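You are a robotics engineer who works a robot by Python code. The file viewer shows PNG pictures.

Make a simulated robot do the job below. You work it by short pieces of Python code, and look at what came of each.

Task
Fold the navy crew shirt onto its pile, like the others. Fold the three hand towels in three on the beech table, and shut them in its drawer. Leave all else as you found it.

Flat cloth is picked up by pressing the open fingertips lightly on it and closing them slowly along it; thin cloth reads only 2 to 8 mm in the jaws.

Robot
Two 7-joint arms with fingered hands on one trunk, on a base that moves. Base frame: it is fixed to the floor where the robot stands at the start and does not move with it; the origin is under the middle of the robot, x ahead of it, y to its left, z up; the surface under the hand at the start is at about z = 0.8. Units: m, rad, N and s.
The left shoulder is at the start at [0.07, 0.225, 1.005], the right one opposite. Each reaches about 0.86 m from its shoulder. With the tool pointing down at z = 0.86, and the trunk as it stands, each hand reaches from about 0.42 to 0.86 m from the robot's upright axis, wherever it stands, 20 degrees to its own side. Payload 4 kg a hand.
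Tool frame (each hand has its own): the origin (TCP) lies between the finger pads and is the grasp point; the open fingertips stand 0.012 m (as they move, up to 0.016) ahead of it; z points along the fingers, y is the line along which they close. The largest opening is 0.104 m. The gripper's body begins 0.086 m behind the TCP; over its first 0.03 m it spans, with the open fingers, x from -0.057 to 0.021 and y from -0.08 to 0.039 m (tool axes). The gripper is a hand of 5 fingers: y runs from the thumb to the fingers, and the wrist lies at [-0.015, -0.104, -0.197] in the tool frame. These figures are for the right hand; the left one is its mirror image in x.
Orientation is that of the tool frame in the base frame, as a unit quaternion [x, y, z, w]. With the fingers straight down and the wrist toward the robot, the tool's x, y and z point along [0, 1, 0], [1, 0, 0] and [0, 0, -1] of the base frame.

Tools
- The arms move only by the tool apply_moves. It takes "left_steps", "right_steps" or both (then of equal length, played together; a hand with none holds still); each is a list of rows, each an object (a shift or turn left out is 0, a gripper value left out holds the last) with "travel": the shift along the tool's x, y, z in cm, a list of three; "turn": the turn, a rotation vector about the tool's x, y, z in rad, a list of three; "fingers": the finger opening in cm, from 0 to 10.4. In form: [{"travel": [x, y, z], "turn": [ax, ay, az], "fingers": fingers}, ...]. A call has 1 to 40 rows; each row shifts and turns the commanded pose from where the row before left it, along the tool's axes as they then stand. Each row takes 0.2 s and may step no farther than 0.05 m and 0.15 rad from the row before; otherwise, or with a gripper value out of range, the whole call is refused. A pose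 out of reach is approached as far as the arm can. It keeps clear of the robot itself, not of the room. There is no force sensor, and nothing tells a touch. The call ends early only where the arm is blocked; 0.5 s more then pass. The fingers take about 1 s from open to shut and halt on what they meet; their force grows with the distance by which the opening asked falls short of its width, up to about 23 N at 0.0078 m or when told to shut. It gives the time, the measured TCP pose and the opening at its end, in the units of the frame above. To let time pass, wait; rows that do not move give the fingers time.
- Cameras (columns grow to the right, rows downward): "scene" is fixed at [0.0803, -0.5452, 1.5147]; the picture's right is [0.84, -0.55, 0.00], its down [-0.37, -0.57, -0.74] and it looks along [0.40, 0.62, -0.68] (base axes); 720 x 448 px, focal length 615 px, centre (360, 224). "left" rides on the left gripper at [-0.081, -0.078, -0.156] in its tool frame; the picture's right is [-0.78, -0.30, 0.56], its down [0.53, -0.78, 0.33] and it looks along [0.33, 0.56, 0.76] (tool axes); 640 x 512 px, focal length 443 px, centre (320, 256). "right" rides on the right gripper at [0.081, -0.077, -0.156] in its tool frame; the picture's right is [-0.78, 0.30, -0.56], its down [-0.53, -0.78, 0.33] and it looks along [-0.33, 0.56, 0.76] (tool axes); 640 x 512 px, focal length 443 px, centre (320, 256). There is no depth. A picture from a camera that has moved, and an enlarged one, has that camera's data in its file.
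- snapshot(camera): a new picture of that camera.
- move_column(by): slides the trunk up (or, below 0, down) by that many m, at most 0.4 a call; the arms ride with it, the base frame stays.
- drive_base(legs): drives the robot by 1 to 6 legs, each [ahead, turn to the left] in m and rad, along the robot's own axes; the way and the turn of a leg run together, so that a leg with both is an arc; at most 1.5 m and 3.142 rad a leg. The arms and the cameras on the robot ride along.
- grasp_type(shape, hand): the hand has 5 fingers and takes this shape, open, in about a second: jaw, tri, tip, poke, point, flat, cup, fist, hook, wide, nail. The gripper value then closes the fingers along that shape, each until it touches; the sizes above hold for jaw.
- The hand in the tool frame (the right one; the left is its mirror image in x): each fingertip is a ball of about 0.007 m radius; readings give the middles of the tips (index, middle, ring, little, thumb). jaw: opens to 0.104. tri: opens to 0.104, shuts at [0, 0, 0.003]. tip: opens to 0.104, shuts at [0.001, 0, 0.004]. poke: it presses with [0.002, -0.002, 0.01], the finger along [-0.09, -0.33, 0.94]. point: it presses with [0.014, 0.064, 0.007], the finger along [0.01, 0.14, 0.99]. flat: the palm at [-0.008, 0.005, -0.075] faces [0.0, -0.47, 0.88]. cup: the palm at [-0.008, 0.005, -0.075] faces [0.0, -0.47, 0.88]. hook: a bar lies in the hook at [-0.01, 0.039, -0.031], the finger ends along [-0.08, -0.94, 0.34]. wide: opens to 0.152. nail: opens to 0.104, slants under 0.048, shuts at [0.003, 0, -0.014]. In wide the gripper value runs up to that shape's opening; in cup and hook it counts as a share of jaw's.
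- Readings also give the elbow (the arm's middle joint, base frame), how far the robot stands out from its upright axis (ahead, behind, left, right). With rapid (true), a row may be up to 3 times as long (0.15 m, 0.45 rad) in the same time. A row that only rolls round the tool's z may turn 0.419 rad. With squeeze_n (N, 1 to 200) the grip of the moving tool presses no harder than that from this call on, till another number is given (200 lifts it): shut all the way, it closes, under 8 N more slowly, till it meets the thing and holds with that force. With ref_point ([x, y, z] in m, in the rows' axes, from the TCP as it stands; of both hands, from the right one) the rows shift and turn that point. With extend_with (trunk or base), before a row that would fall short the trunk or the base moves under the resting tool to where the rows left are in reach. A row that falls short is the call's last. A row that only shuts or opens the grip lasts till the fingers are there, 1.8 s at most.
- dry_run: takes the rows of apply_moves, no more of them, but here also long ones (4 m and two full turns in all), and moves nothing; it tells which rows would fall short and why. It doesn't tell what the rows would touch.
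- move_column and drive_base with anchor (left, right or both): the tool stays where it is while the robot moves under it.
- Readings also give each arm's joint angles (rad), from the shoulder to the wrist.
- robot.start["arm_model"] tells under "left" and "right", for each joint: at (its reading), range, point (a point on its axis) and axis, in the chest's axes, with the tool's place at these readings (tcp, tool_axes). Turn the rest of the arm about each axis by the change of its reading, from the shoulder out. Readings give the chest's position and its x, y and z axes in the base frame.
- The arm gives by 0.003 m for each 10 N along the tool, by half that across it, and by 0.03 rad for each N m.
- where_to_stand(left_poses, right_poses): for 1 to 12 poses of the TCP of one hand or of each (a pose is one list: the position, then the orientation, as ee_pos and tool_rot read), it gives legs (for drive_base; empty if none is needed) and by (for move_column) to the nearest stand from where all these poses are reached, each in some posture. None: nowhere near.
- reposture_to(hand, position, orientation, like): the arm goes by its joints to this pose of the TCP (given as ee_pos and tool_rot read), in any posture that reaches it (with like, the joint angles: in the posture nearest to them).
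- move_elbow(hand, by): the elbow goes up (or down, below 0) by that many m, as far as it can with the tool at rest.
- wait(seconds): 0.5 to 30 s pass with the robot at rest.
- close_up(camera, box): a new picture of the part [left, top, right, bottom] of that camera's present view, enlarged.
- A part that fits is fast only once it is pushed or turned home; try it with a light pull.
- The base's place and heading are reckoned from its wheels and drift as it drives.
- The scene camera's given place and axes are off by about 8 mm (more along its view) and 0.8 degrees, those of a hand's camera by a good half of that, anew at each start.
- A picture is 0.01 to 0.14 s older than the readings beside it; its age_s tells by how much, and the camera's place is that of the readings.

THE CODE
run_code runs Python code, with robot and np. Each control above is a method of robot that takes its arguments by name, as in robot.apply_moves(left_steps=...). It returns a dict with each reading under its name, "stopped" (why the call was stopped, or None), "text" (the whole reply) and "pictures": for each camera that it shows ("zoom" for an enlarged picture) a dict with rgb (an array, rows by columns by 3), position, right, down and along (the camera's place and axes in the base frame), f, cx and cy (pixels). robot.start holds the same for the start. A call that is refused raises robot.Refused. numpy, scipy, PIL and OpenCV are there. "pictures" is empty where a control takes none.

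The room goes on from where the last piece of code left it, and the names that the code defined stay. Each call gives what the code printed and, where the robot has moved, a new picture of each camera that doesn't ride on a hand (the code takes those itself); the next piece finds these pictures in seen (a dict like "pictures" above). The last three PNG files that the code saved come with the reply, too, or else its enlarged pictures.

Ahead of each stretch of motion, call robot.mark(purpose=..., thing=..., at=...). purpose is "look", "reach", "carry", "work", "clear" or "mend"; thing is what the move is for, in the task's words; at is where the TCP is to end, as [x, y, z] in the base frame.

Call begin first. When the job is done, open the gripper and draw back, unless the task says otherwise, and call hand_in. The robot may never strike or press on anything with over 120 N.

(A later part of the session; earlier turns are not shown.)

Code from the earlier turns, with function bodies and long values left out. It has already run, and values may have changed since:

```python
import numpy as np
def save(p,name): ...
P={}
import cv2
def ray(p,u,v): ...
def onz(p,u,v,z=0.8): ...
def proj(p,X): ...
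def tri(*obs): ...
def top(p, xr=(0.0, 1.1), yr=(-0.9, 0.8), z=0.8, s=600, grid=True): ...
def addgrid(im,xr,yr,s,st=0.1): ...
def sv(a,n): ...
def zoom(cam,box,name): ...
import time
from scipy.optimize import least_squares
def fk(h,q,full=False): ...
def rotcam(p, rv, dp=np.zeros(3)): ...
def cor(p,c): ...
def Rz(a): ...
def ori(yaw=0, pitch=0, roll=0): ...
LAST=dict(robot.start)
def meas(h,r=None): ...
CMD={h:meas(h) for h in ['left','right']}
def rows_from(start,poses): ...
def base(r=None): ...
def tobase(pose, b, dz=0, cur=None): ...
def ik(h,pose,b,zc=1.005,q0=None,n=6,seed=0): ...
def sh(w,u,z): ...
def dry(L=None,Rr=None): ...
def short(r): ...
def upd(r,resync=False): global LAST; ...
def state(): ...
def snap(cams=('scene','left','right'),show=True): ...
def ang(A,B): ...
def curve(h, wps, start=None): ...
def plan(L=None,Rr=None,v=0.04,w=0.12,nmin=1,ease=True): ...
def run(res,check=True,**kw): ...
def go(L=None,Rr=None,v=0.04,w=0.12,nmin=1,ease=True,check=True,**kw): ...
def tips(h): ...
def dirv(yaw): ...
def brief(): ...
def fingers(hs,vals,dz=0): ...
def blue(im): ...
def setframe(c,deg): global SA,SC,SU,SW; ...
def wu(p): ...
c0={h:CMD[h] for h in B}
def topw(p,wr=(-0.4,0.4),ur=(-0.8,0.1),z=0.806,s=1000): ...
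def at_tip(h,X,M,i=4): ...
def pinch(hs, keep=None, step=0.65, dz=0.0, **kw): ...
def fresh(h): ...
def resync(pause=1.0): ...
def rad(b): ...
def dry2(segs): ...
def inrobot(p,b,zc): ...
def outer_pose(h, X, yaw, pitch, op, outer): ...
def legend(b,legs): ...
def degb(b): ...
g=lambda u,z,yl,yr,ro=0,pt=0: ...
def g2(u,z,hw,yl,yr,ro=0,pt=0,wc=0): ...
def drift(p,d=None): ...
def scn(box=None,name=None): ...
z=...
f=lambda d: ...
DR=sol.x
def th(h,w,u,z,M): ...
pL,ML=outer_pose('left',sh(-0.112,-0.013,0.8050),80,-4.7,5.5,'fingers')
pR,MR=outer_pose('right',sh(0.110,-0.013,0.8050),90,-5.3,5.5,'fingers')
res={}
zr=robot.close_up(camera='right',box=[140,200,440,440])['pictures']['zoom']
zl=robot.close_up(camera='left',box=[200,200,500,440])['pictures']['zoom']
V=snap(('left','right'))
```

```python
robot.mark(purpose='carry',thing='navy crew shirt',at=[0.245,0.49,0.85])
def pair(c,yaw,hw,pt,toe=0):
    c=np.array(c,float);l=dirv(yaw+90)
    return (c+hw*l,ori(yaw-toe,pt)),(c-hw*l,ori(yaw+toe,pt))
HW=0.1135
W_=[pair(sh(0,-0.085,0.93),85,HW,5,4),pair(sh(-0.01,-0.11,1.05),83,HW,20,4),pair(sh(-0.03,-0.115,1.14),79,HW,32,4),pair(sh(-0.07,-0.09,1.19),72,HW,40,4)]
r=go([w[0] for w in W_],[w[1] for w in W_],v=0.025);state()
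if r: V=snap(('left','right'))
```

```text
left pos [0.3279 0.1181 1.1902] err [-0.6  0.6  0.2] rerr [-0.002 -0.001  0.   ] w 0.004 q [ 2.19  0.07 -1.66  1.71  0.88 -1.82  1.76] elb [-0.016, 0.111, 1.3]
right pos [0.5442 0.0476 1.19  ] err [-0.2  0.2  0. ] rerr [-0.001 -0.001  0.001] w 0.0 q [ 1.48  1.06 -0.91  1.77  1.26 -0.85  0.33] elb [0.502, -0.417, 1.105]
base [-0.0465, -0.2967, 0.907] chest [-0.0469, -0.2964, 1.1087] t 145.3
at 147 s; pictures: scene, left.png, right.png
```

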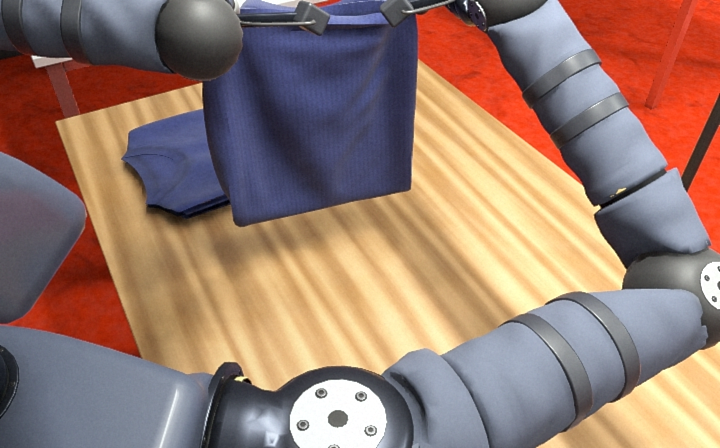

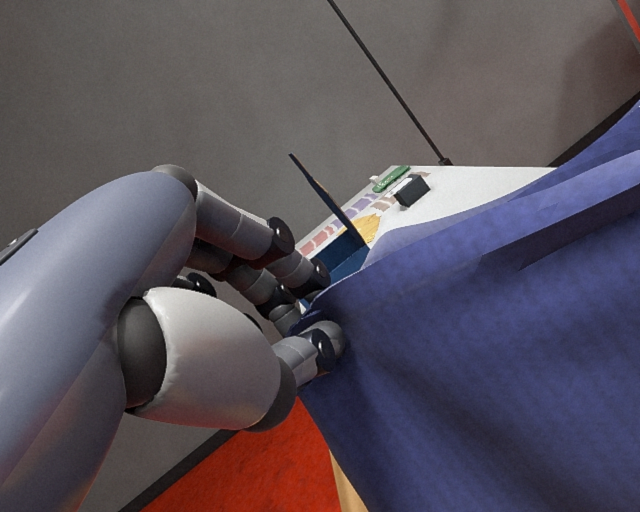

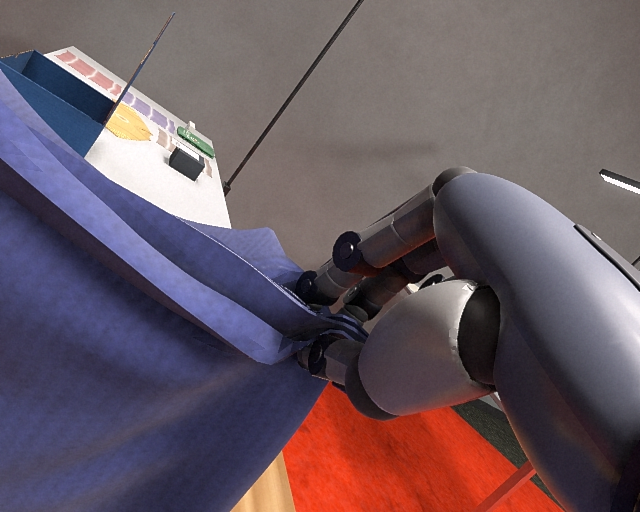

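```python
S=drift(scn());a,b=CMD['left'][0],CMD['right'][0];n=np.cross(b-a,[0,0,1]);n/=np.linalg.norm(n)
def onplane(p,uv,X0,n):
    o,d=ray(p,*uv);return o+d*((X0-o)@n)/(d@n)
bot=[onplane(S,uv,a,n) for uv in [(238,226),(411,190)]];print(bot)
print('white corner',onz(S,35,65,.78),onz(S,35,65,.85))
if min(x[2] for x in bot)>0.855:
    r=upd(robot.drive_base(legs=[[0,1.03]]));resync(1.0);state();V=snap(('left','right'))
```

```text
[array([0.31023909, 0.12344281, 0.86585967]), array([0.57554988, 0.03723811, 0.87605731])]
white corner [0.16842107 1.00535246 0.78      ] [0.16141892 0.85613999 0.85      ]
STOPPED stopped in leg 1: the robot was blocked (the scanner: something stands in the base's way); the commanded pose is now the measured one
left pos [-0.1014  0.2599  1.1902] err [0. 0. 0.] rerr [0. 0. 0.] w 0.0039 q [ 2.19  0.07 -1.66  1.71  0.88 -1.82  1.75] elb [-0.328, 0.001, 1.299]
right pos [0.0985 0.3709 1.1897] err [0. 0. 0.] rerr [-0.  0.  0.] w 0.0 q [ 1.48  1.06 -0.91  1.77  1.26 -0.85  0.33] elb [0.412, 0.027, 1.104]
base [-0.0476, -0.2933, 1.733] chest [-0.0467, -0.2964, 1.1087] t 153.4
at 153 s; pictures: scene, left.png, right.png
```

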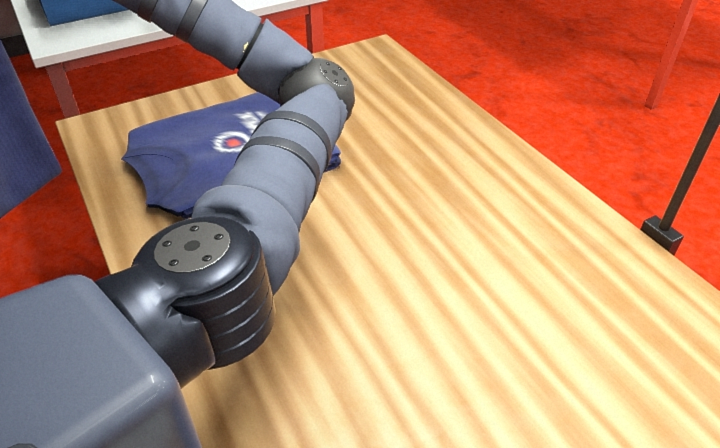

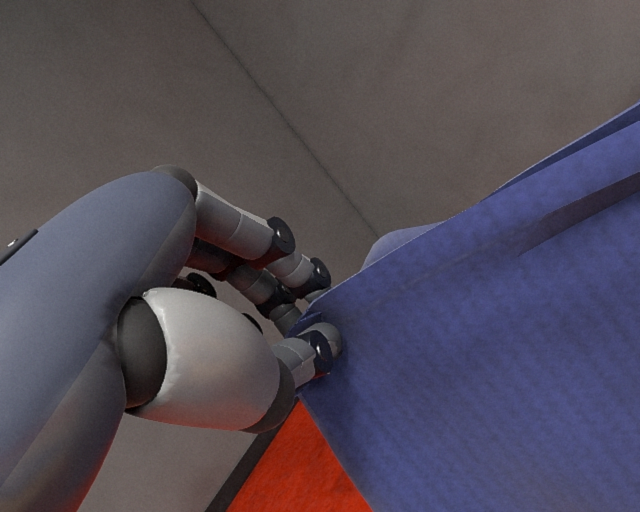

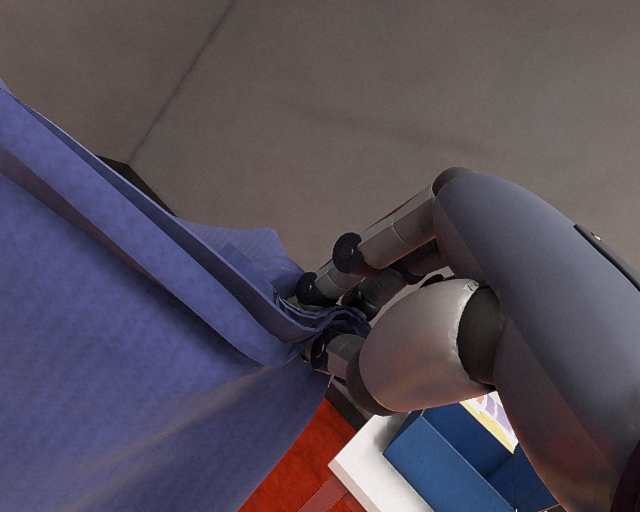

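```python
print(onz(V['left'],265,440,0),onz(V['left'],225,511,0),onz(V['right'],329,464,.8))
legs=[[0.25,0],[0.46,0.55]]
print(degb(legend(base(),legs)))
r=upd(robot.drive_base(legs=legs));resync(0.5);state()
if not r['stopped']:
    r=upd(robot.drive_base(legs=[[0,np.radians(-3)-base()[2]]]));resync(1.5);state()
V=snap(('left','right'))
```

```text
[-2.42183717  1.19673651  0.        ] [-2.37948989e+00  7.51474952e-01 -2.22044605e-16] [0.19581833 0.95940313 0.8       ]
(np.float64(-0.28), np.float64(0.365), np.float64(130.8))
left pos [-0.605   0.8039  1.1899] err [0. 0. 0.] rerr [-0. -0.  0.] w 0.0037 q [ 2.19  0.07 -1.66  1.71  0.88 -1.82  1.75] elb [-0.668, 0.466, 1.299]
right pos [-0.4889  0.9997  1.1891] err [0. 0. 0.] rerr [ 0. -0. -0.] w 0.0 q [ 1.48  1.06 -0.91  1.77  1.26 -0.85  0.33] elb [-0.045, 0.863, 1.104]
base [-0.2765, 0.3488, 2.27] chest [-0.275, 0.3511, 1.1087] t 158.2
left pos [0.2811 0.2989 1.1907] err [0. 0. 0.] rerr [0. 0. 0.] w 0.0037 q [ 2.19  0.07 -1.66  1.7   0.88 -1.82  1.75] elb [0.069, 0.5691, 1.299]
right pos [0.3548 0.0841 1.1895] err [0. 0. 0.] rerr [ 0. -0. -0.] w 0.0 q [ 1.47  1.06 -0.91  1.77  1.27 -0.85  0.33] elb [-0.041, -0.161, 1.104]
base [-0.2689, 0.3496, -0.019] chest [-0.2752, 0.3484, 1.1087] t 165.7
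at 167 s; pictures: scene, left.png, right.png
```

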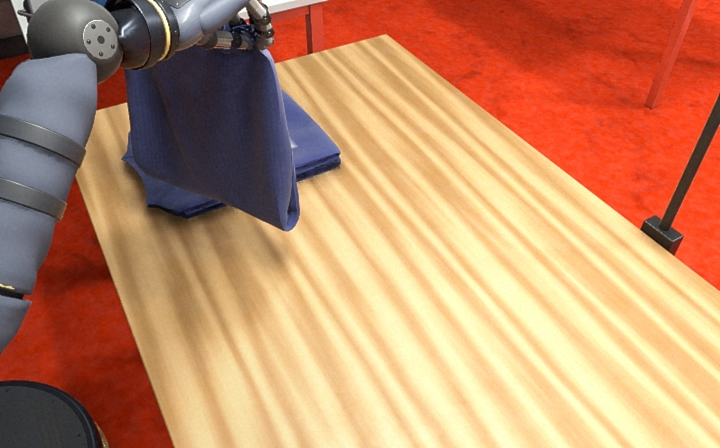

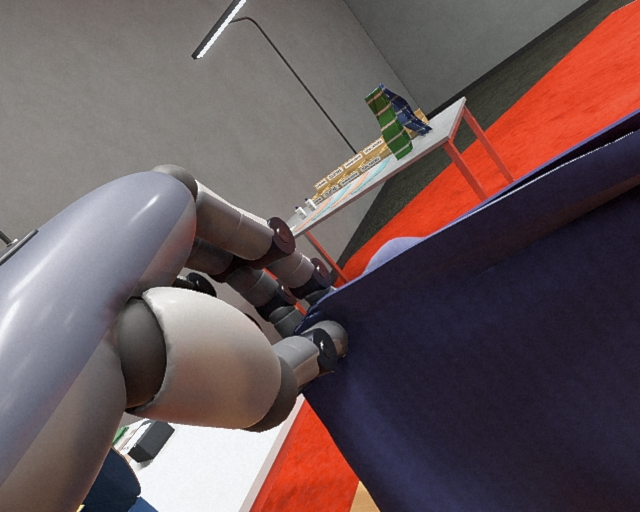

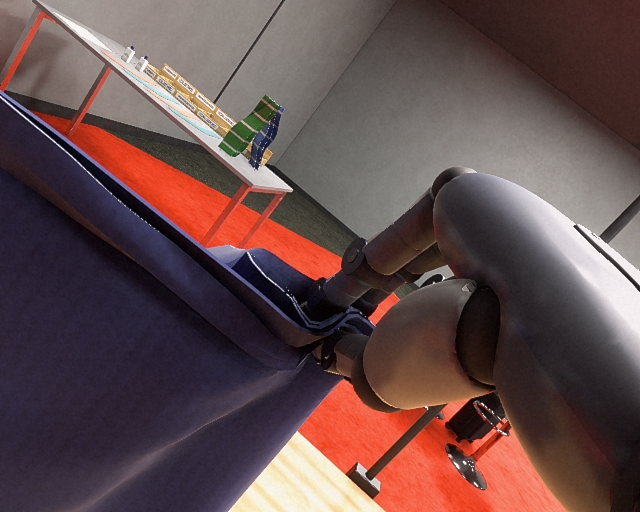

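```python
Z=scn([200,0,320,75]);Zd=drift(Z)
im=np.ascontiguousarray(Z['rgb']).astype(np.uint8)
for X in tips('right'):
    u,v=proj(Zd,X);cv2.circle(im,(int(u),int(v)),int(0.007*Zd['f']/((X-Zd['position'])@Zd['along'])),(0,255,0),1)
print(proj(Zd,tips('right')).round(0));sv(im,'z1.png')
zr=zoom('right',[290,412,415,512],'z2.png');Zc=scn([620,195,720,275],'z3.png')
```

```text
[[288. 157.]
 [372. 159.]
 [401. 208.]
 [432. 189.]
 [305. 201.]]
at 167 s; pictures: z1.png, z2.png, z3.png
```

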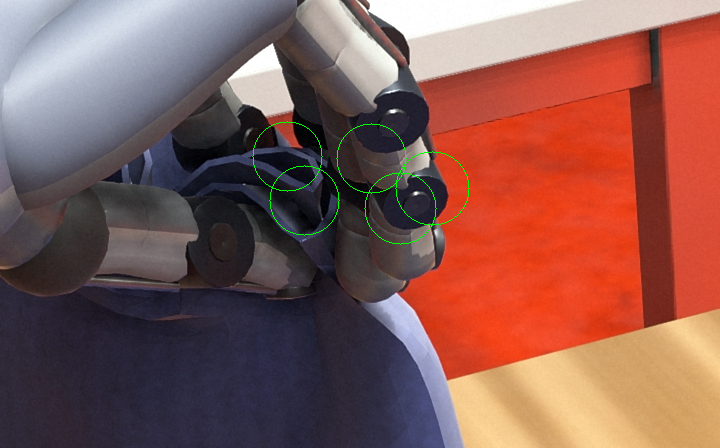

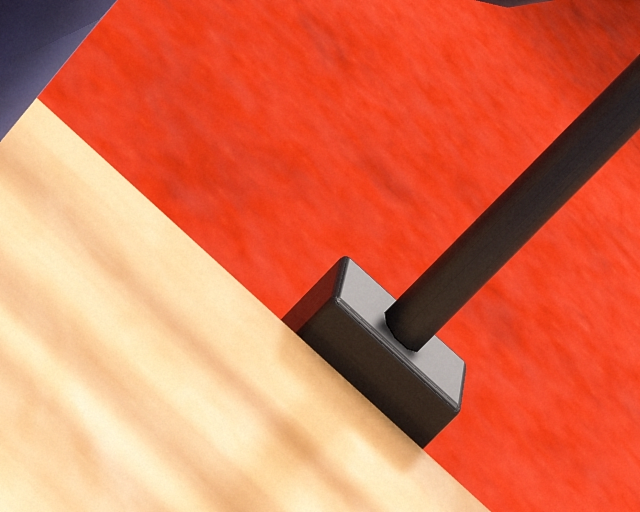

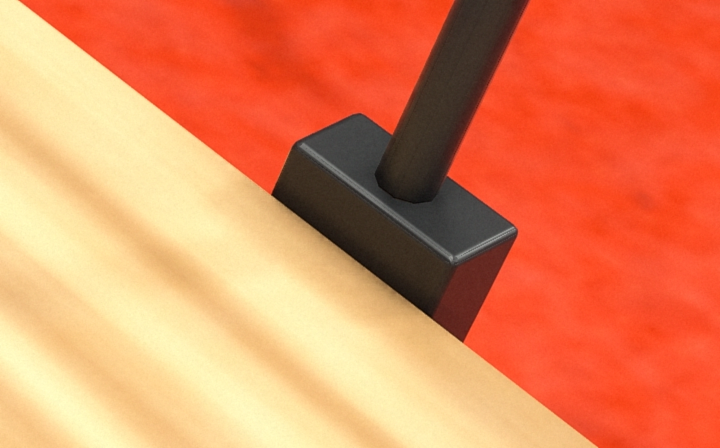

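```python
T_=tips('right')
ea,eb=onz(cor(P['scene'],'scene'),386,35),onz(Zc,590,447)
def ap(d,X): return Rz(d[2])@np.array(X)+[d[0],d[1],0]
def f(d):
    r_=[(proj(drift(Z,d),T_[[2,3,4]])-[[370,268],[403,245],[283,262]]).ravel()/15]
    for a,b in [((273,195),(296,332)),((433,316),(424,449))]: r_.append((ap(d,onz(Zc,*a))-onz(zr,*b))[:2]/0.008)
    A,Bq=ap(d,ea),ap(d,eb);t=(A-Bq)/np.linalg.norm(A-Bq);n=np.array([t[1],-t[0],0])
    e=[(onz(zr,*uv)-A)@n for uv in [(37,98),(491,511)]]
    r_.append([e[0]/0.008,(e[0]-e[1])/0.004])
    return np.concatenate(r_)
sol=least_squares(f,DR);print(DR,sol.x,sol.fun.round(1));DR=sol.x
PS=drift(z if False else cor(robot.close_up(camera='scene',box=[110,70,360,230])['pictures']['zoom'],'scene'))
PL={k:onz(PS,*v,0.83) for k,v in {'farL':(480,50),'farR':(654,233),'shR':(207,398),'colR':(113,376),'colL':(51,249),'edgeL':(272,105)}.items()}
for k,v in PL.items(): print(k,v.round(3))
S=drift(scn());a,b=CMD['left'][0],CMD['right'][0];n=np.cross(b-a,[0,0,1]);n/=np.linalg.norm(n)
print([onplane(S,uv,a,n).round(3) for uv in [(288,230),(150,175)]])
```

```text
[ 0.01954597 -0.01117813 -0.00308476] [0.03695457 0.00089997 0.01771848] [-0.1  0.1 -0.3  0.4 -0.7 -0.2 -1.   0.4 -0.9  0.6  1.3  0.1]
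farL [0.581 0.532 0.83 ]
farR [0.576 0.261 0.83 ]
shR [0.268 0.262 0.83 ]
colR [0.227 0.311 0.83 ]
colL [0.232 0.457 0.83 ]
edgeL [0.419 0.544 0.83 ]
[array([0.367, 0.048, 0.912]), array([0.255, 0.375, 0.838])]
at 167 s; pictures: 360_zoom.png
```

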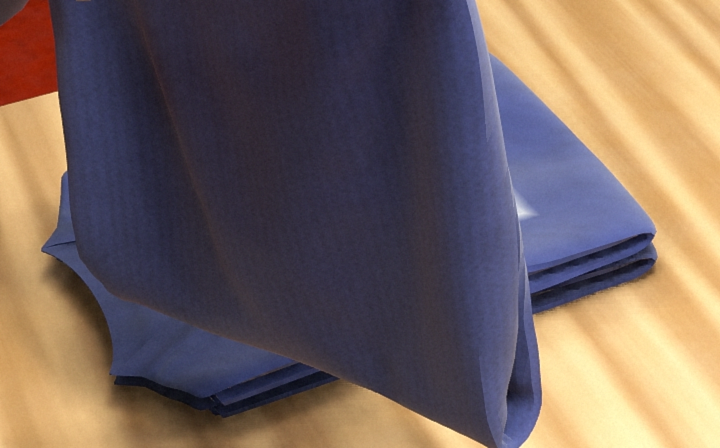

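```python
YP=0.398
W_=[pair([0.45,0.31,1.2],8,HW,43,4),pair([0.592,YP,1.18],0,HW,45,4)]
r=go([w[0] for w in W_],[w[1] for w in W_],v=0.025);state()
if r:
    time.sleep(2.0);V=snap(('left','right'));Z=drift(scn([130,0,400,200],'z1.png'))
```

```text
left pos [0.5928 0.5123 1.1778] err [ 0.8  0.8 -2.2] rerr [0.001 0.006 0.004] w 0.0037 q [ 1.89  0.37 -1.8   0.86  0.84 -0.5   1.03] elb [0.101, 0.668, 1.204]
right pos [0.5928 0.2854 1.1803] err [0.8 0.9 0.3] rerr [-0.    -0.     0.001] w 0.0 q [ 1.66  0.04 -1.08  0.63  0.42 -0.67  0.74] elb [0.119, 0.122, 1.146]
base [-0.2689, 0.3496, -0.019] chest [-0.2752, 0.3489, 1.1085] t 171.4
at 173 s; pictures: scene, left.png, right.png, z1.png
```

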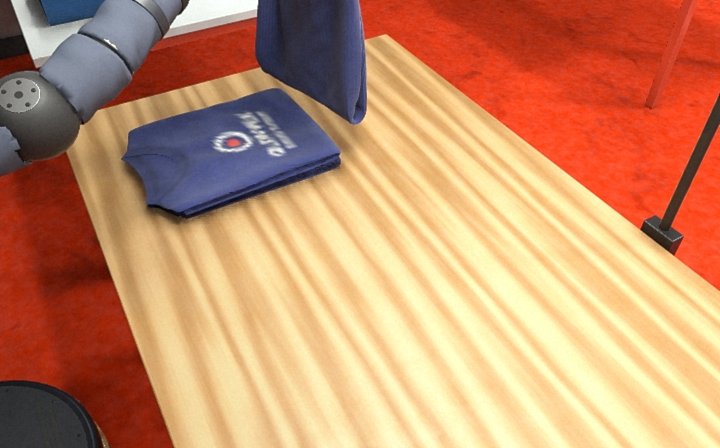

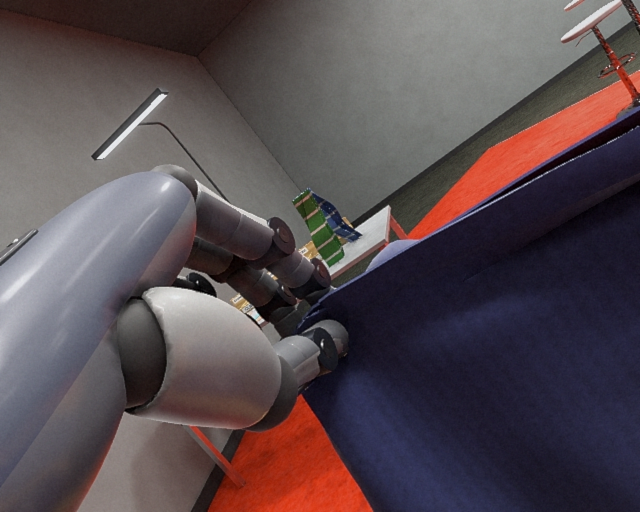

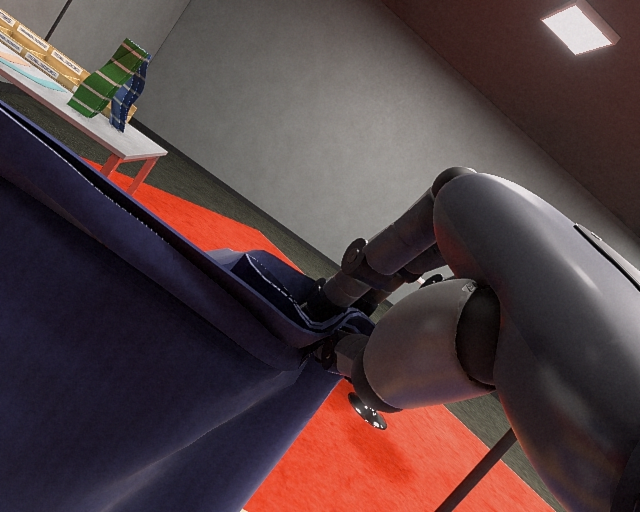

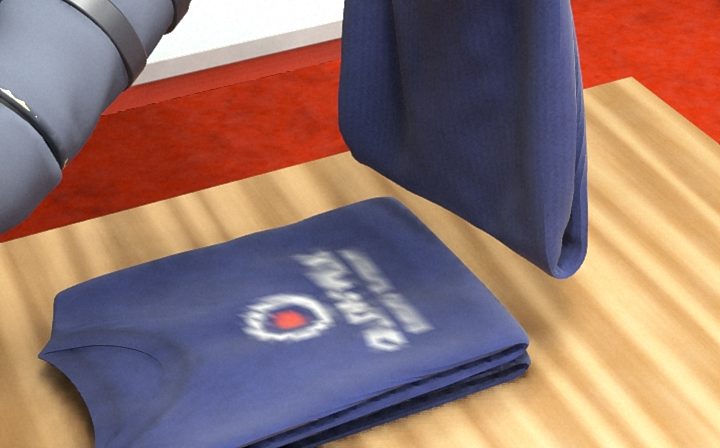

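```python
for x in [0.57,0.58,0.59,0.60,0.61]:
    print(x,[onplane(Z,uv,np.array([x,0,0]),np.array([1.,0,0])).round(3).tolist() for uv in [(565,278),(357,162)]])
print({k:onz(Z,*v,0.83).round(3).tolist() for k,v in {'shL':(55,296),'colL':(38,356),'farL':(388,197),'farR':(528,343)}.items()})
```

```text
0.57 [[0.57, 0.192, 0.936], [0.57, 0.572, 0.851]]
0.58 [[0.58, 0.208, 0.923], [0.58, 0.597, 0.836]]
0.59 [[0.59, 0.225, 0.91], [0.59, 0.622, 0.821]]
0.6 [[0.6, 0.241, 0.897], [0.6, 0.647, 0.807]]
0.61 [[0.61, 0.258, 0.884], [0.61, 0.672, 0.792]]
{'shL': [0.264, 0.538, 0.83], 'colL': [0.227, 0.46, 0.83], 'farL': [0.581, 0.532, 0.83], 'farR': [0.576, 0.261, 0.83]}
at 173 s; pictures: none, as the robot has not moved
```

```python
W_=[pair([0.604,YP,1.15],-8,HW,45,4),pair([0.585,YP,1.115],-7,HW,45,4),pair([0.51,YP,1.065],-4,HW,46,4),pair([0.42,YP,0.995],-2,HW,48,4)]
r=go([w[0] for w in W_],[w[1] for w in W_],v=0.018);state()
if r:
    V=snap(('left','right'),show=False);Z=drift(scn([110,30,380,230],'z1.png'))
```

```text
left pos [0.4239 0.5117 0.9933] err [-0.1  0.3 -1.7] rerr [-0.003  0.004  0.007] w 0.0037 q [ 1.4   0.85 -1.53  1.86 -0.06 -0.93  1.58] elb [0.033, 0.803, 1.069]
right pos [0.4166 0.2857 0.9946] err [ 0.6  1.1 -0.4] rerr [-0.     0.005  0.001] w 0.0 q [ 1.18  0.47 -1.25  1.76 -0.14 -1.18  1.32] elb [0.07, -0.014, 0.997]
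base [-0.2689, 0.3496, -0.019] chest [-0.2751, 0.3492, 1.1078] t 178.1
at 180 s; pictures: scene, z1.png
```

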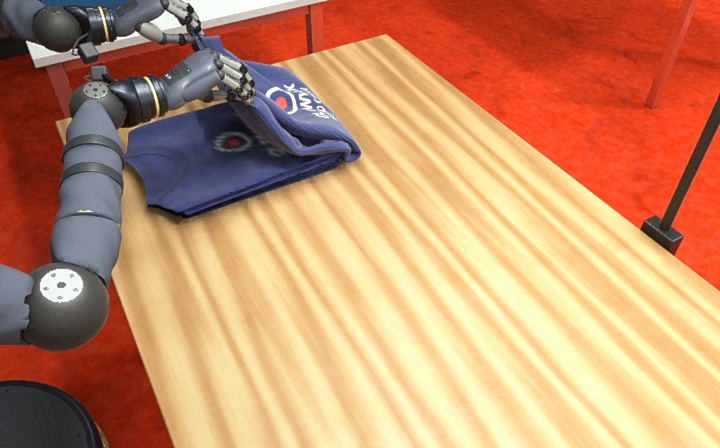

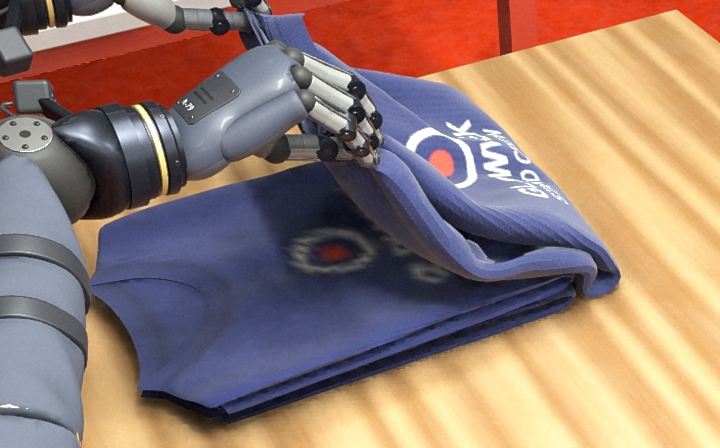

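```python
W_=[pair([0.335,YP,0.93],0,HW,50,4),pair([0.275,YP,0.878],0,HW,52,4)]
r=go([w[0] for w in W_],[w[1] for w in W_],v=0.018);state()
if r:
    V=snap(('left','right'));Z=drift(scn([110,50,380,230],'z1.png'))
```

```text
left pos [0.2738 0.5107 0.8766] err [-1.2 -0.8 -1.4] rerr [-0.005  0.009  0.003] w 0.0037 q [ 1.03  0.97 -1.68  2.22 -0.64 -1.3   1.81] elb [-0.023, 0.829, 1.001]
right pos [0.2753 0.2856 0.8782] err [0.3 1.1 0.2] rerr [-0.001  0.006 -0.004] w 0.0 q [ 0.82  0.59 -1.43  2.1  -0.65 -1.36  1.52] elb [-0.003, -0.049, 0.916]
base [-0.2689, 0.3496, -0.019] chest [-0.2751, 0.349, 1.1083] t 185.0
at 185 s; pictures: scene, left.png, right.png, z1.png
```

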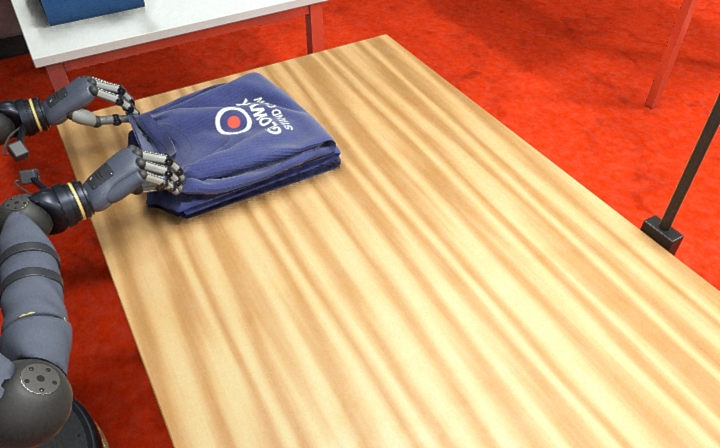

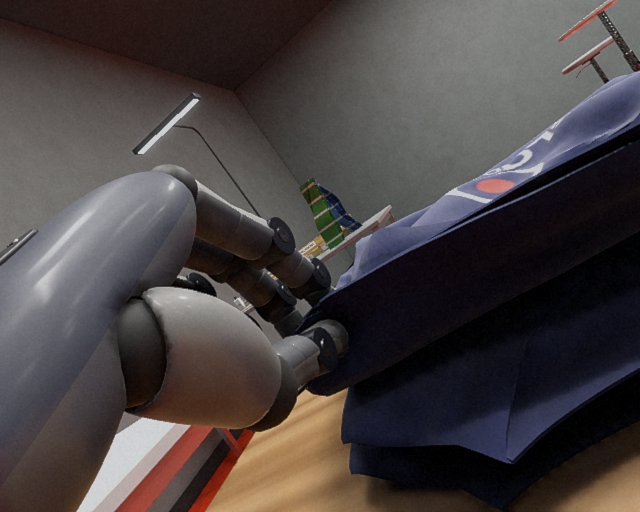

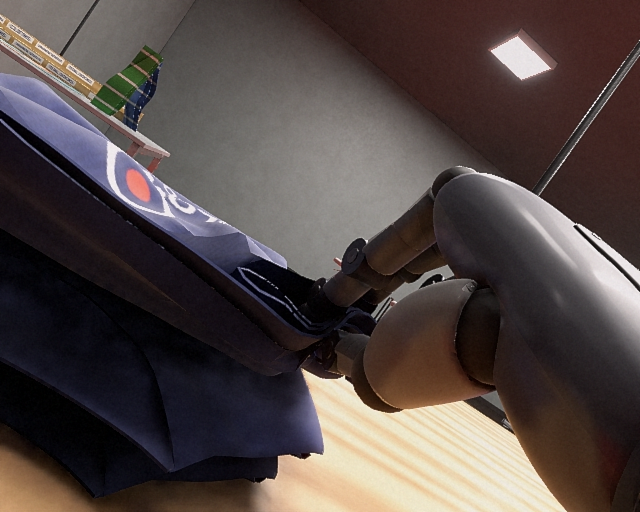

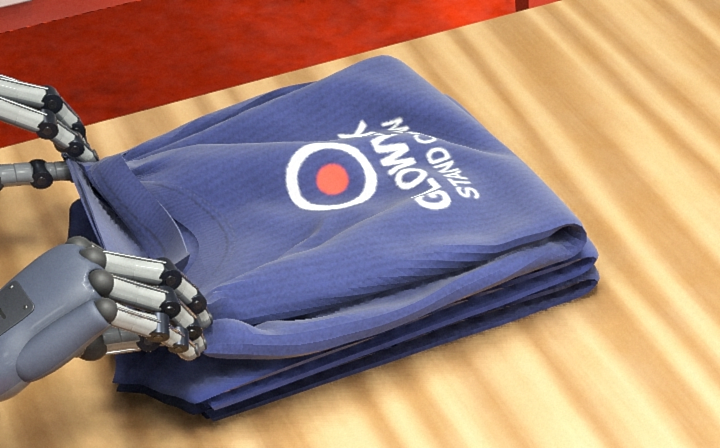

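```python
L_,R_=V['left'],V['right']
for z in [0.825,0.83]:
    print(z,'L sh',onz(L_,343,443,z).round(3),'L col',onz(L_,510,461,z).round(3),'R sh',onz(R_,322,453,z).round(3),'R col',onz(R_,171,470,z).round(3))
for z in [0.845,0.855,0.865]:
    print(z,{k:onz(Z,*v,z).round(3)[:2].tolist() for k,v in {'farL':(386,56),'farR':(584,230),'edgeL':(200,115),'edgeR':(350,330),'logo':(332,178)}.items()})
print(proj(Z,tips('left')[4]),proj(Z,tips('right')[3]),tips('left').round(3),tips('right').round(3))
```

```text
0.825 L sh [0.288 0.538 0.825] L col [0.225 0.465 0.825] R sh [0.298 0.239 0.825] R col [0.235 0.317 0.825]
0.83 L sh [0.277 0.533 0.83 ] L col [0.218 0.464 0.83 ] R sh [0.286 0.245 0.83 ] R col [0.227 0.319 0.83 ]
0.845 {'farL': [0.559, 0.591], 'farR': [0.575, 0.277], 'edgeL': [0.389, 0.585], 'edgeR': [0.38, 0.261], 'logo': [0.444, 0.441]}
0.855 {'farL': [0.552, 0.574], 'farR': [0.568, 0.265], 'edgeL': [0.385, 0.568], 'edgeR': [0.376, 0.249], 'logo': [0.439, 0.427]}
0.865 {'farL': [0.546, 0.557], 'farR': [0.561, 0.253], 'edgeL': [0.381, 0.551], 'edgeR': [0.372, 0.237], 'logo': [0.434, 0.412]}
[ 78.56601014 170.94949058] [192.77354628 352.9662065 ] [[0.286 0.502 0.885]
 [0.285 0.522 0.882]
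 [0.277 0.537 0.879]
 [0.271 0.554 0.888]
 [0.272 0.506 0.875]] [[0.281 0.293 0.879]
 [0.288 0.276 0.881]
 [0.278 0.259 0.878]
 [0.269 0.242 0.887]
 [0.275 0.279 0.875]]
at 185 s; pictures: none, as the robot has not moved
```

```python
W_=[pair([0.274,0.390,0.850],0,HW,52,4)]
r=go([w[0] for w in W_],[w[1] for w in W_],v=0.015)
robot.mark(purpose='clear',thing='navy crew shirt',at=[0.215,0.5,0.865])
def opened(h,op,back=0,up=0):
    p,M=c0[h];return (p+M[:,1]*op/200+np.array([-back,0,up]),M,op)
c0=dict(CMD)
if r: r=go([opened('left',2.6)],[opened('right',2.6)],nmin=4,ease=False)
if r: r=go([opened('left',2.6,0.065,0.0)],[opened('right',2.6,0.065,0.0)],v=0.015)
state()
if r:
    V=snap(('left','right'));Z=drift(scn([110,50,380,230],'z1.png'))
```

```text
left pos [0.2158 0.503  0.86  ] err [-1.2  0.1 -0.2] rerr [0.001 0.002 0.003] w 0.0229 q [ 0.91  0.97 -1.73  2.33 -0.79 -1.43  1.79] elb [-0.038, 0.83, 0.981]
right pos [0.2164 0.2783 0.8606] err [-0.6  1.2  0.4] rerr [-0.     0.004 -0.002] w 0.0244 q [ 0.71  0.64 -1.5   2.22 -0.79 -1.45  1.52] elb [-0.031, -0.061, 0.9]
base [-0.2689, 0.3496, -0.019] chest [-0.2757, 0.3491, 1.1087] t 189.8
at 190 s; pictures: scene, left.png, right.png, z1.png
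```

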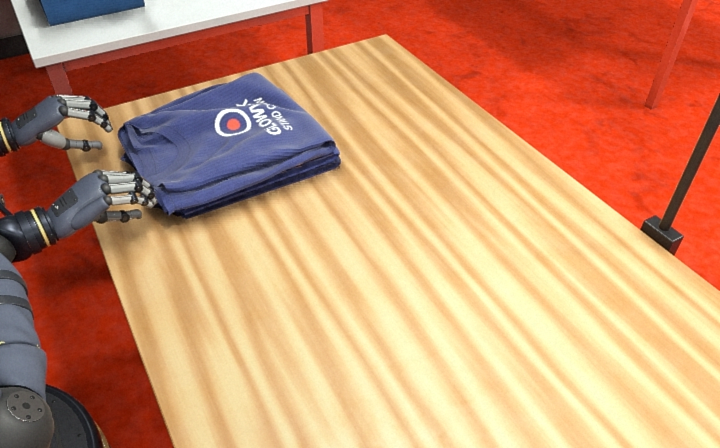

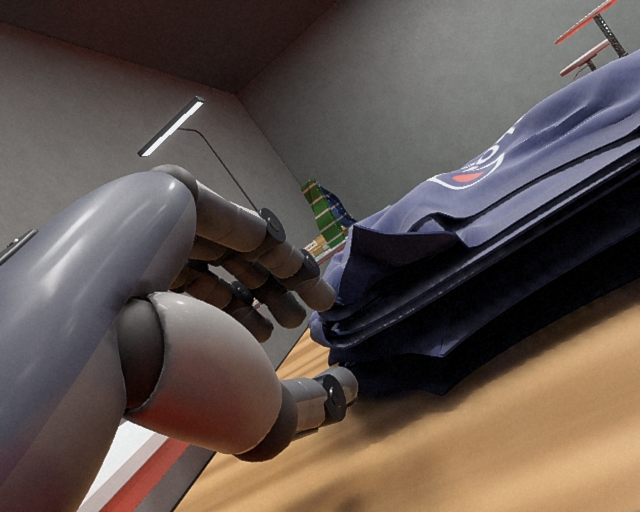

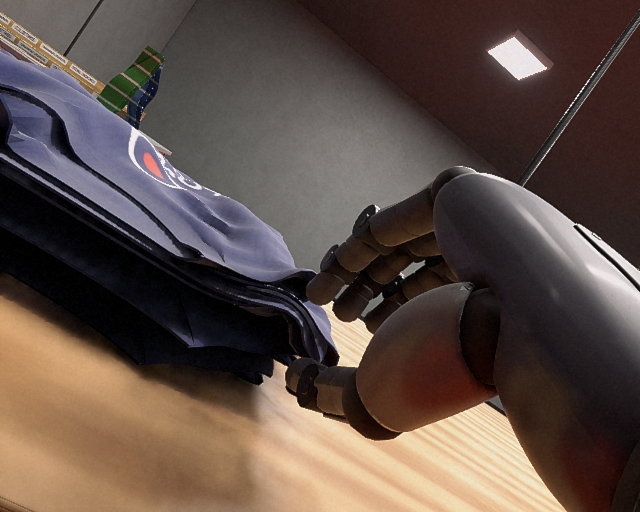

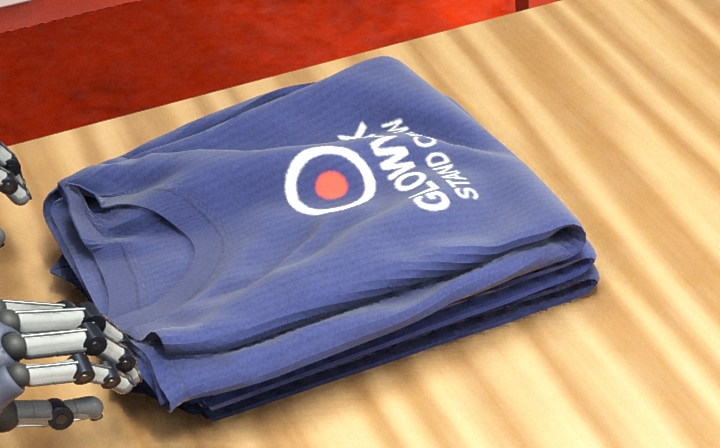

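```python
robot.mark(purpose='clear',thing='navy crew shirt',at=[0.27,0.52,1.02])
r=go([([0.205,0.51,0.92],ori(-4,40),4.0),([0.27,0.53,1.02],ori(-10,5),5.0)],[([0.205,0.27,0.92],ori(4,40),4.0),([0.27,0.23,1.02],ori(10,5),5.0)],v=0.035)
state()
if r:
    V=snap(('left','right'));Z=drift(scn([100,50,370,230],'z1.png'))
```

```text
DRY: left hand would fall short: row 3, 4, 5, 6 (row 3: joint 4 at its end (1 is at the shoulder); short by 0.02 m and 0.087 rad; another posture of the arm reaches the last pose; with extend_with the robot looks for a place from which the rows are in reach)
left pos [0.2158 0.503  0.86  ] err [-1.2  0.1 -0.2] rerr [0.001 0.002 0.003] w 0.0229 q [ 0.91  0.97 -1.73  2.33 -0.79 -1.43  1.79] elb [-0.038, 0.83, 0.981]
right pos [0.2164 0.2783 0.8606] err [-0.6  1.2  0.4] rerr [-0.     0.004 -0.002] w 0.0244 q [ 0.71  0.64 -1.5   2.22 -0.79 -1.45  1.52] elb [-0.031, -0.061, 0.9]
base [-0.2689, 0.3496, -0.019] chest [-0.2757, 0.3491, 1.1087] t 189.8
at 190 s; pictures: scene
```

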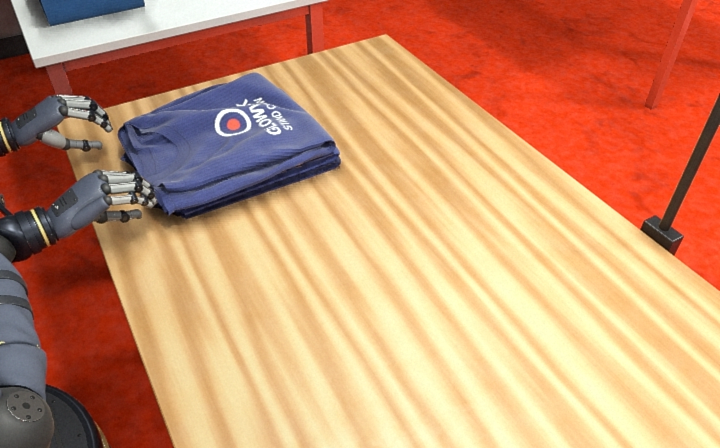

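```python
r=go([([0.222,0.505,0.90],ori(-4,36),3.5),([0.27,0.52,0.96],ori(-8,18),4.5),([0.31,0.54,1.03],ori(-10,3),5.0)],[([0.222,0.275,0.90],ori(4,36),3.5),([0.27,0.25,0.96],ori(8,18),4.5),([0.31,0.22,1.03],ori(10,3),5.0)],v=0.035)
state()
if r:
    V=snap(('left','right'));Z=drift(scn([100,50,370,230],'z1.png'))
```

```text
left pos [0.3095 0.5404 1.0293] err [-0.5  0.4 -0.7] rerr [ 0.002  0.007 -0.001] w 0.0474 q [ 1.67  0.9  -1.34  1.85  1.22 -1.36  0.8 ] elb [0.023, 0.814, 1.133]
right pos [0.3098 0.2212 1.0305] err [-0.2  1.2  0.5] rerr [-0.001  0.003  0.004] w 0.0483 q [ 1.36  0.56 -0.92  1.8   0.94 -1.67  0.77] elb [0.071, -0.044, 1.059]
base [-0.2689, 0.3496, -0.019] chest [-0.2754, 0.3491, 1.1074] t 192.4
at 192 s; pictures: scene, left.png, right.png, z1.png
```

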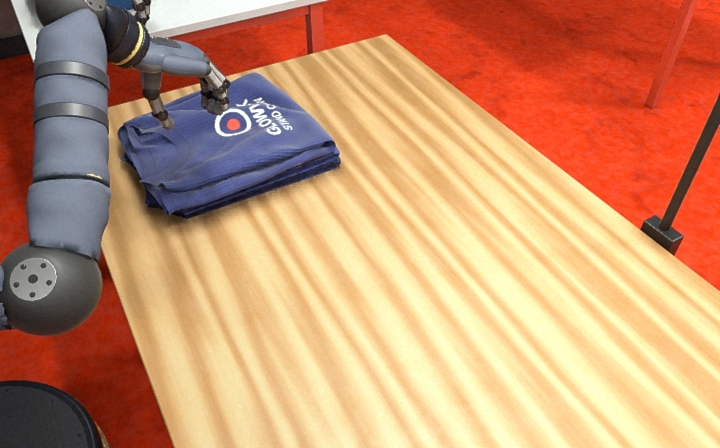

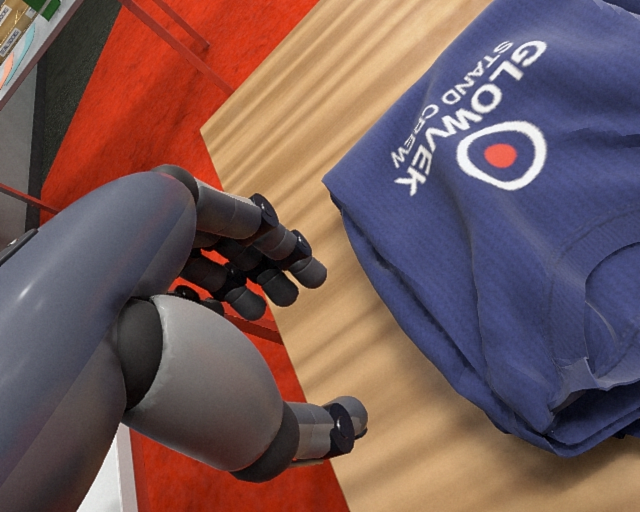

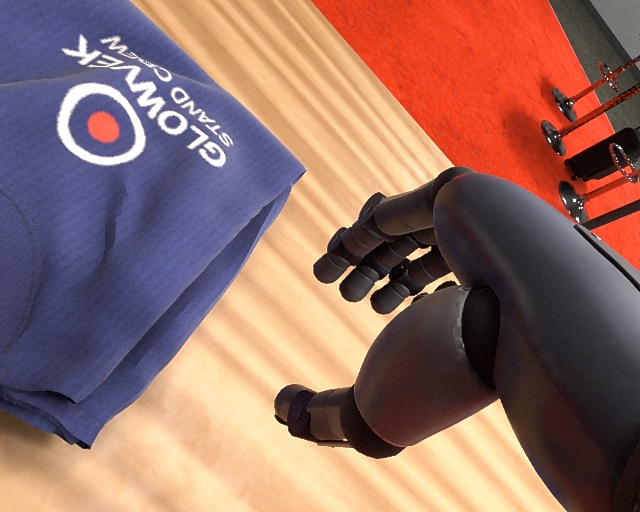

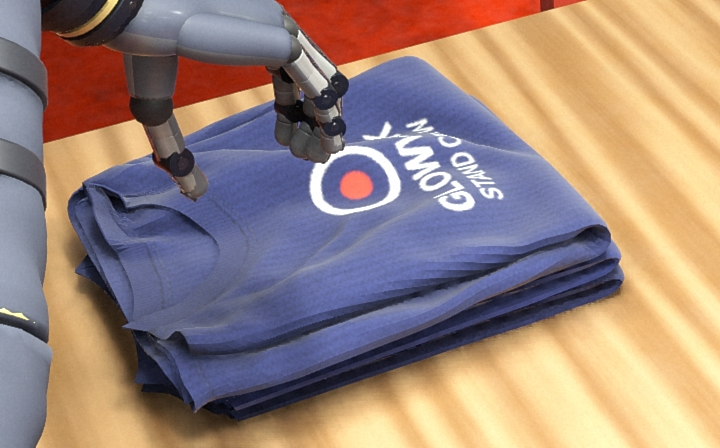

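```python
L_,R_=V['left'],V['right']
print('logo',tri((L_,501,155),(R_,101,127),(Z,355,185)))
print('G',tri((L_,540,48),(R_,218,160),(Z,462,205)))
print('K',tri((L_,411,194),(R_,82,35),(Z,387,122)))
print('farL',tri((L_,323,178),(Z,410,56)),'farR',tri((R_,305,170),(Z,607,228)))
print('hemR',tri((R_,89,447),(Z,195,410)),'shR',tri((R_,78,402),(Z,182,333)))
print('hemL',tri((L_,572,456),(Z,70,205)),'colL',tri((L_,600,388),(Z,84,183)))
def outline(im,xr,yr,s):
    pts=np.array([PL['farL'],PL['farR'],PL['shR'],PL['colR'],PL['colL'],[0.268,0.538,0.83]])
    q=np.stack([(yr[1]-pts[:,1])*s,(xr[1]-pts[:,0])*s],-1).astype(np.int32);cv2.polylines(im,[q],True,(255,0,0),1);return im
xr,yr=(0.15,0.65),(0.18,0.62)
a=outline(top(L_,xr,yr,0.85,1200),xr,yr,1200);b=outline(top(R_,xr,yr,0.85,1200),xr,yr,1200)
sv(np.hstack([a,b]),'t1.png')
```

```text
logo (array([0.42938893, 0.39765765, 0.87039717]), [array([2.1, 0.4]), array([-2.1,  0.2]), array([ 2.6, -2.4])])
G (array([0.47796397, 0.31805087, 0.88000827]), [array([-0.4, -0.2]), array([-0.5,  1.1]), array([ 0.4, -1.2])])
K (array([0.48231207, 0.4679324 , 0.86477276]), [array([ -7.3, -10. ]), array([-9. ,  4.6]), array([-1.8,  4. ])])
farL (array([0.53188013, 0.51899607, 0.89035693]), [array([2.5, 1.7]), array([ 1.5, -3.5])]) farR (array([0.56046451, 0.25272635, 0.86804362]), [array([-0.5,  0.7]), array([ 0.5, -1.3])])
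hemR (array([0.25125631, 0.24828786, 0.84513014]), [array([-5.3,  6.1]), array([ 6.1, -3. ])]) shR (array([0.26078415, 0.27369073, 0.88812986]), [array([-5.8,  6.3]), array([ 5.9, -3.1])])
hemL (array([0.24190667, 0.50579962, 0.8563828 ]), [array([0.1, 0.1]), array([ 0. , -0.2])]) colL (array([0.2540174 , 0.46784038, 0.89440491]), [array([3.9, 4.3]), array([ 3.4, -1.7])])
at 192 s; pictures: t1.png
```

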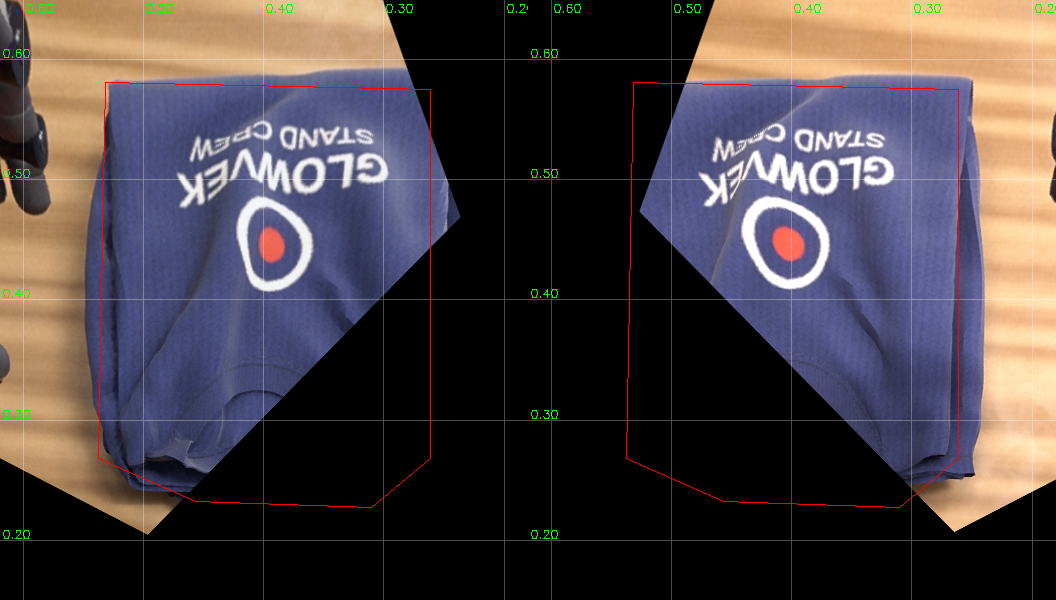

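```python
zoom('left',[440,280,640,480],'z1.png');zoom('scene',[105,105,215,225],'z2.png');zoom('scene',[210,60,350,200],'z3.png')
```

```text
at 192 s; pictures: z1.png, z2.png, z3.png
```

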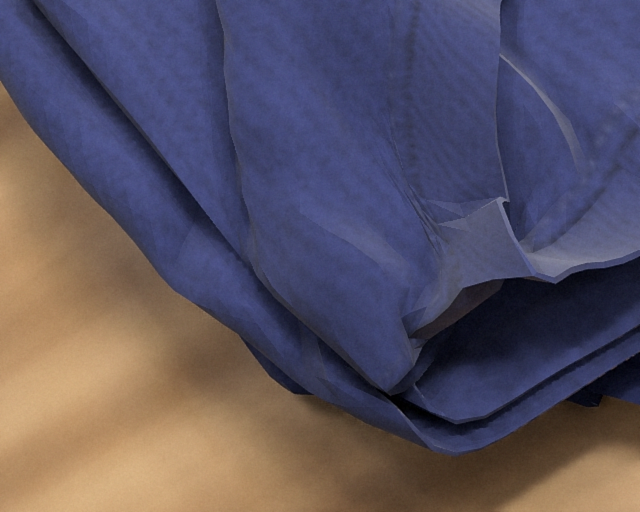

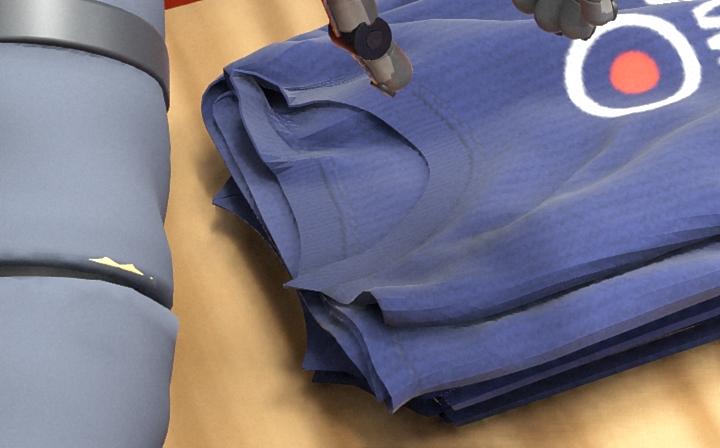

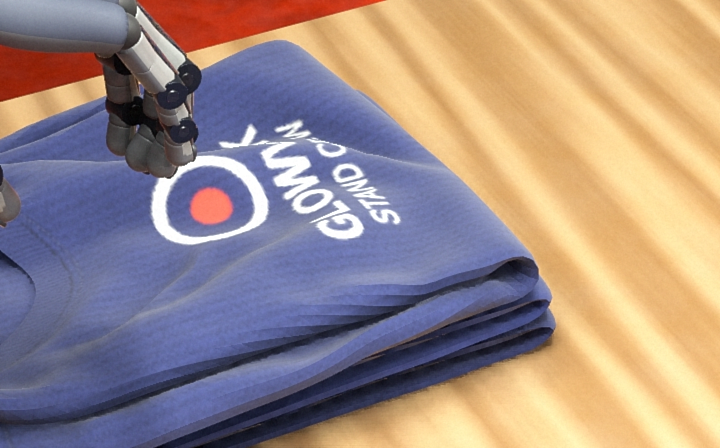

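```python
robot.mark(purpose='reach',thing='hand towels',at=[0.32,-0.76,1.03])
r=upd(robot.drive_base(legs=[[0,-1.535],[0.97,0],[0,1.50]]));resync(1.0);state()
V=snap(('left','right'));VT=V
```

```text
left pos [ 0.3384 -0.4793  1.0296] err [0. 0. 0.] rerr [0. 0. 0.] w 0.0474 q [ 1.66  0.9  -1.34  1.85  1.21 -1.37  0.82] elb [0.068, -0.191, 1.133]
right pos [ 0.3231 -0.7978  1.0312] err [0. 0. 0.] rerr [0. 0. 0.] w 0.0483 q [ 1.36  0.56 -0.92  1.79  0.94 -1.67  0.77] elb [0.071, -1.05, 1.058]
base [-0.2539, -0.6395, -0.068] chest [-0.2549, -0.6393, 1.1074] t 205.0
at 205 s; pictures: scene, left.png, right.png
```

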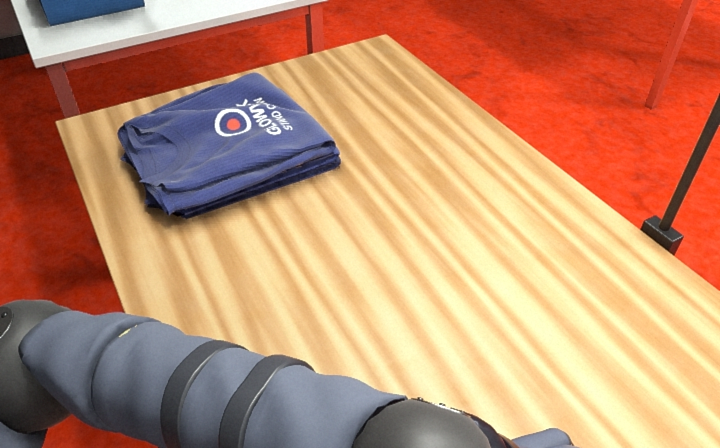

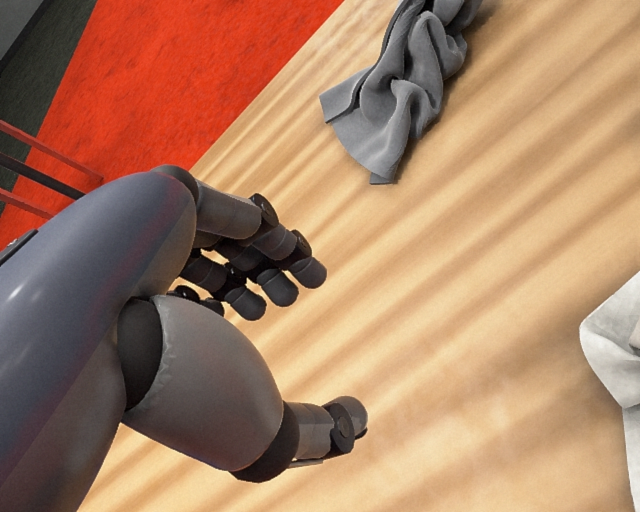

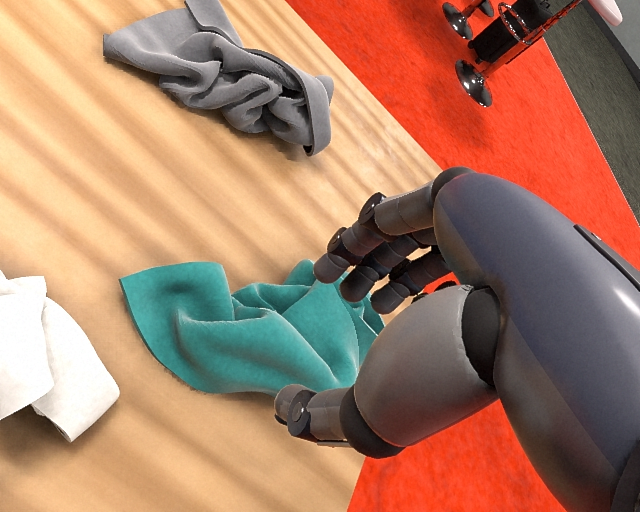

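```python
xr,yr=(0.0,0.95),(-1.1,-0.35)
a=top(V['left'],xr,yr,0.81,800);b=top(V['right'],xr,yr,0.81,800);sv(np.hstack([a,b]),'t1.png')
zg=zoom('right',[90,0,350,170],'z1.png');zt=zoom('right',[105,225,395,425],'z2.png')
```

```text
at 205 s; pictures: t1.png, z1.png, z2.png
```

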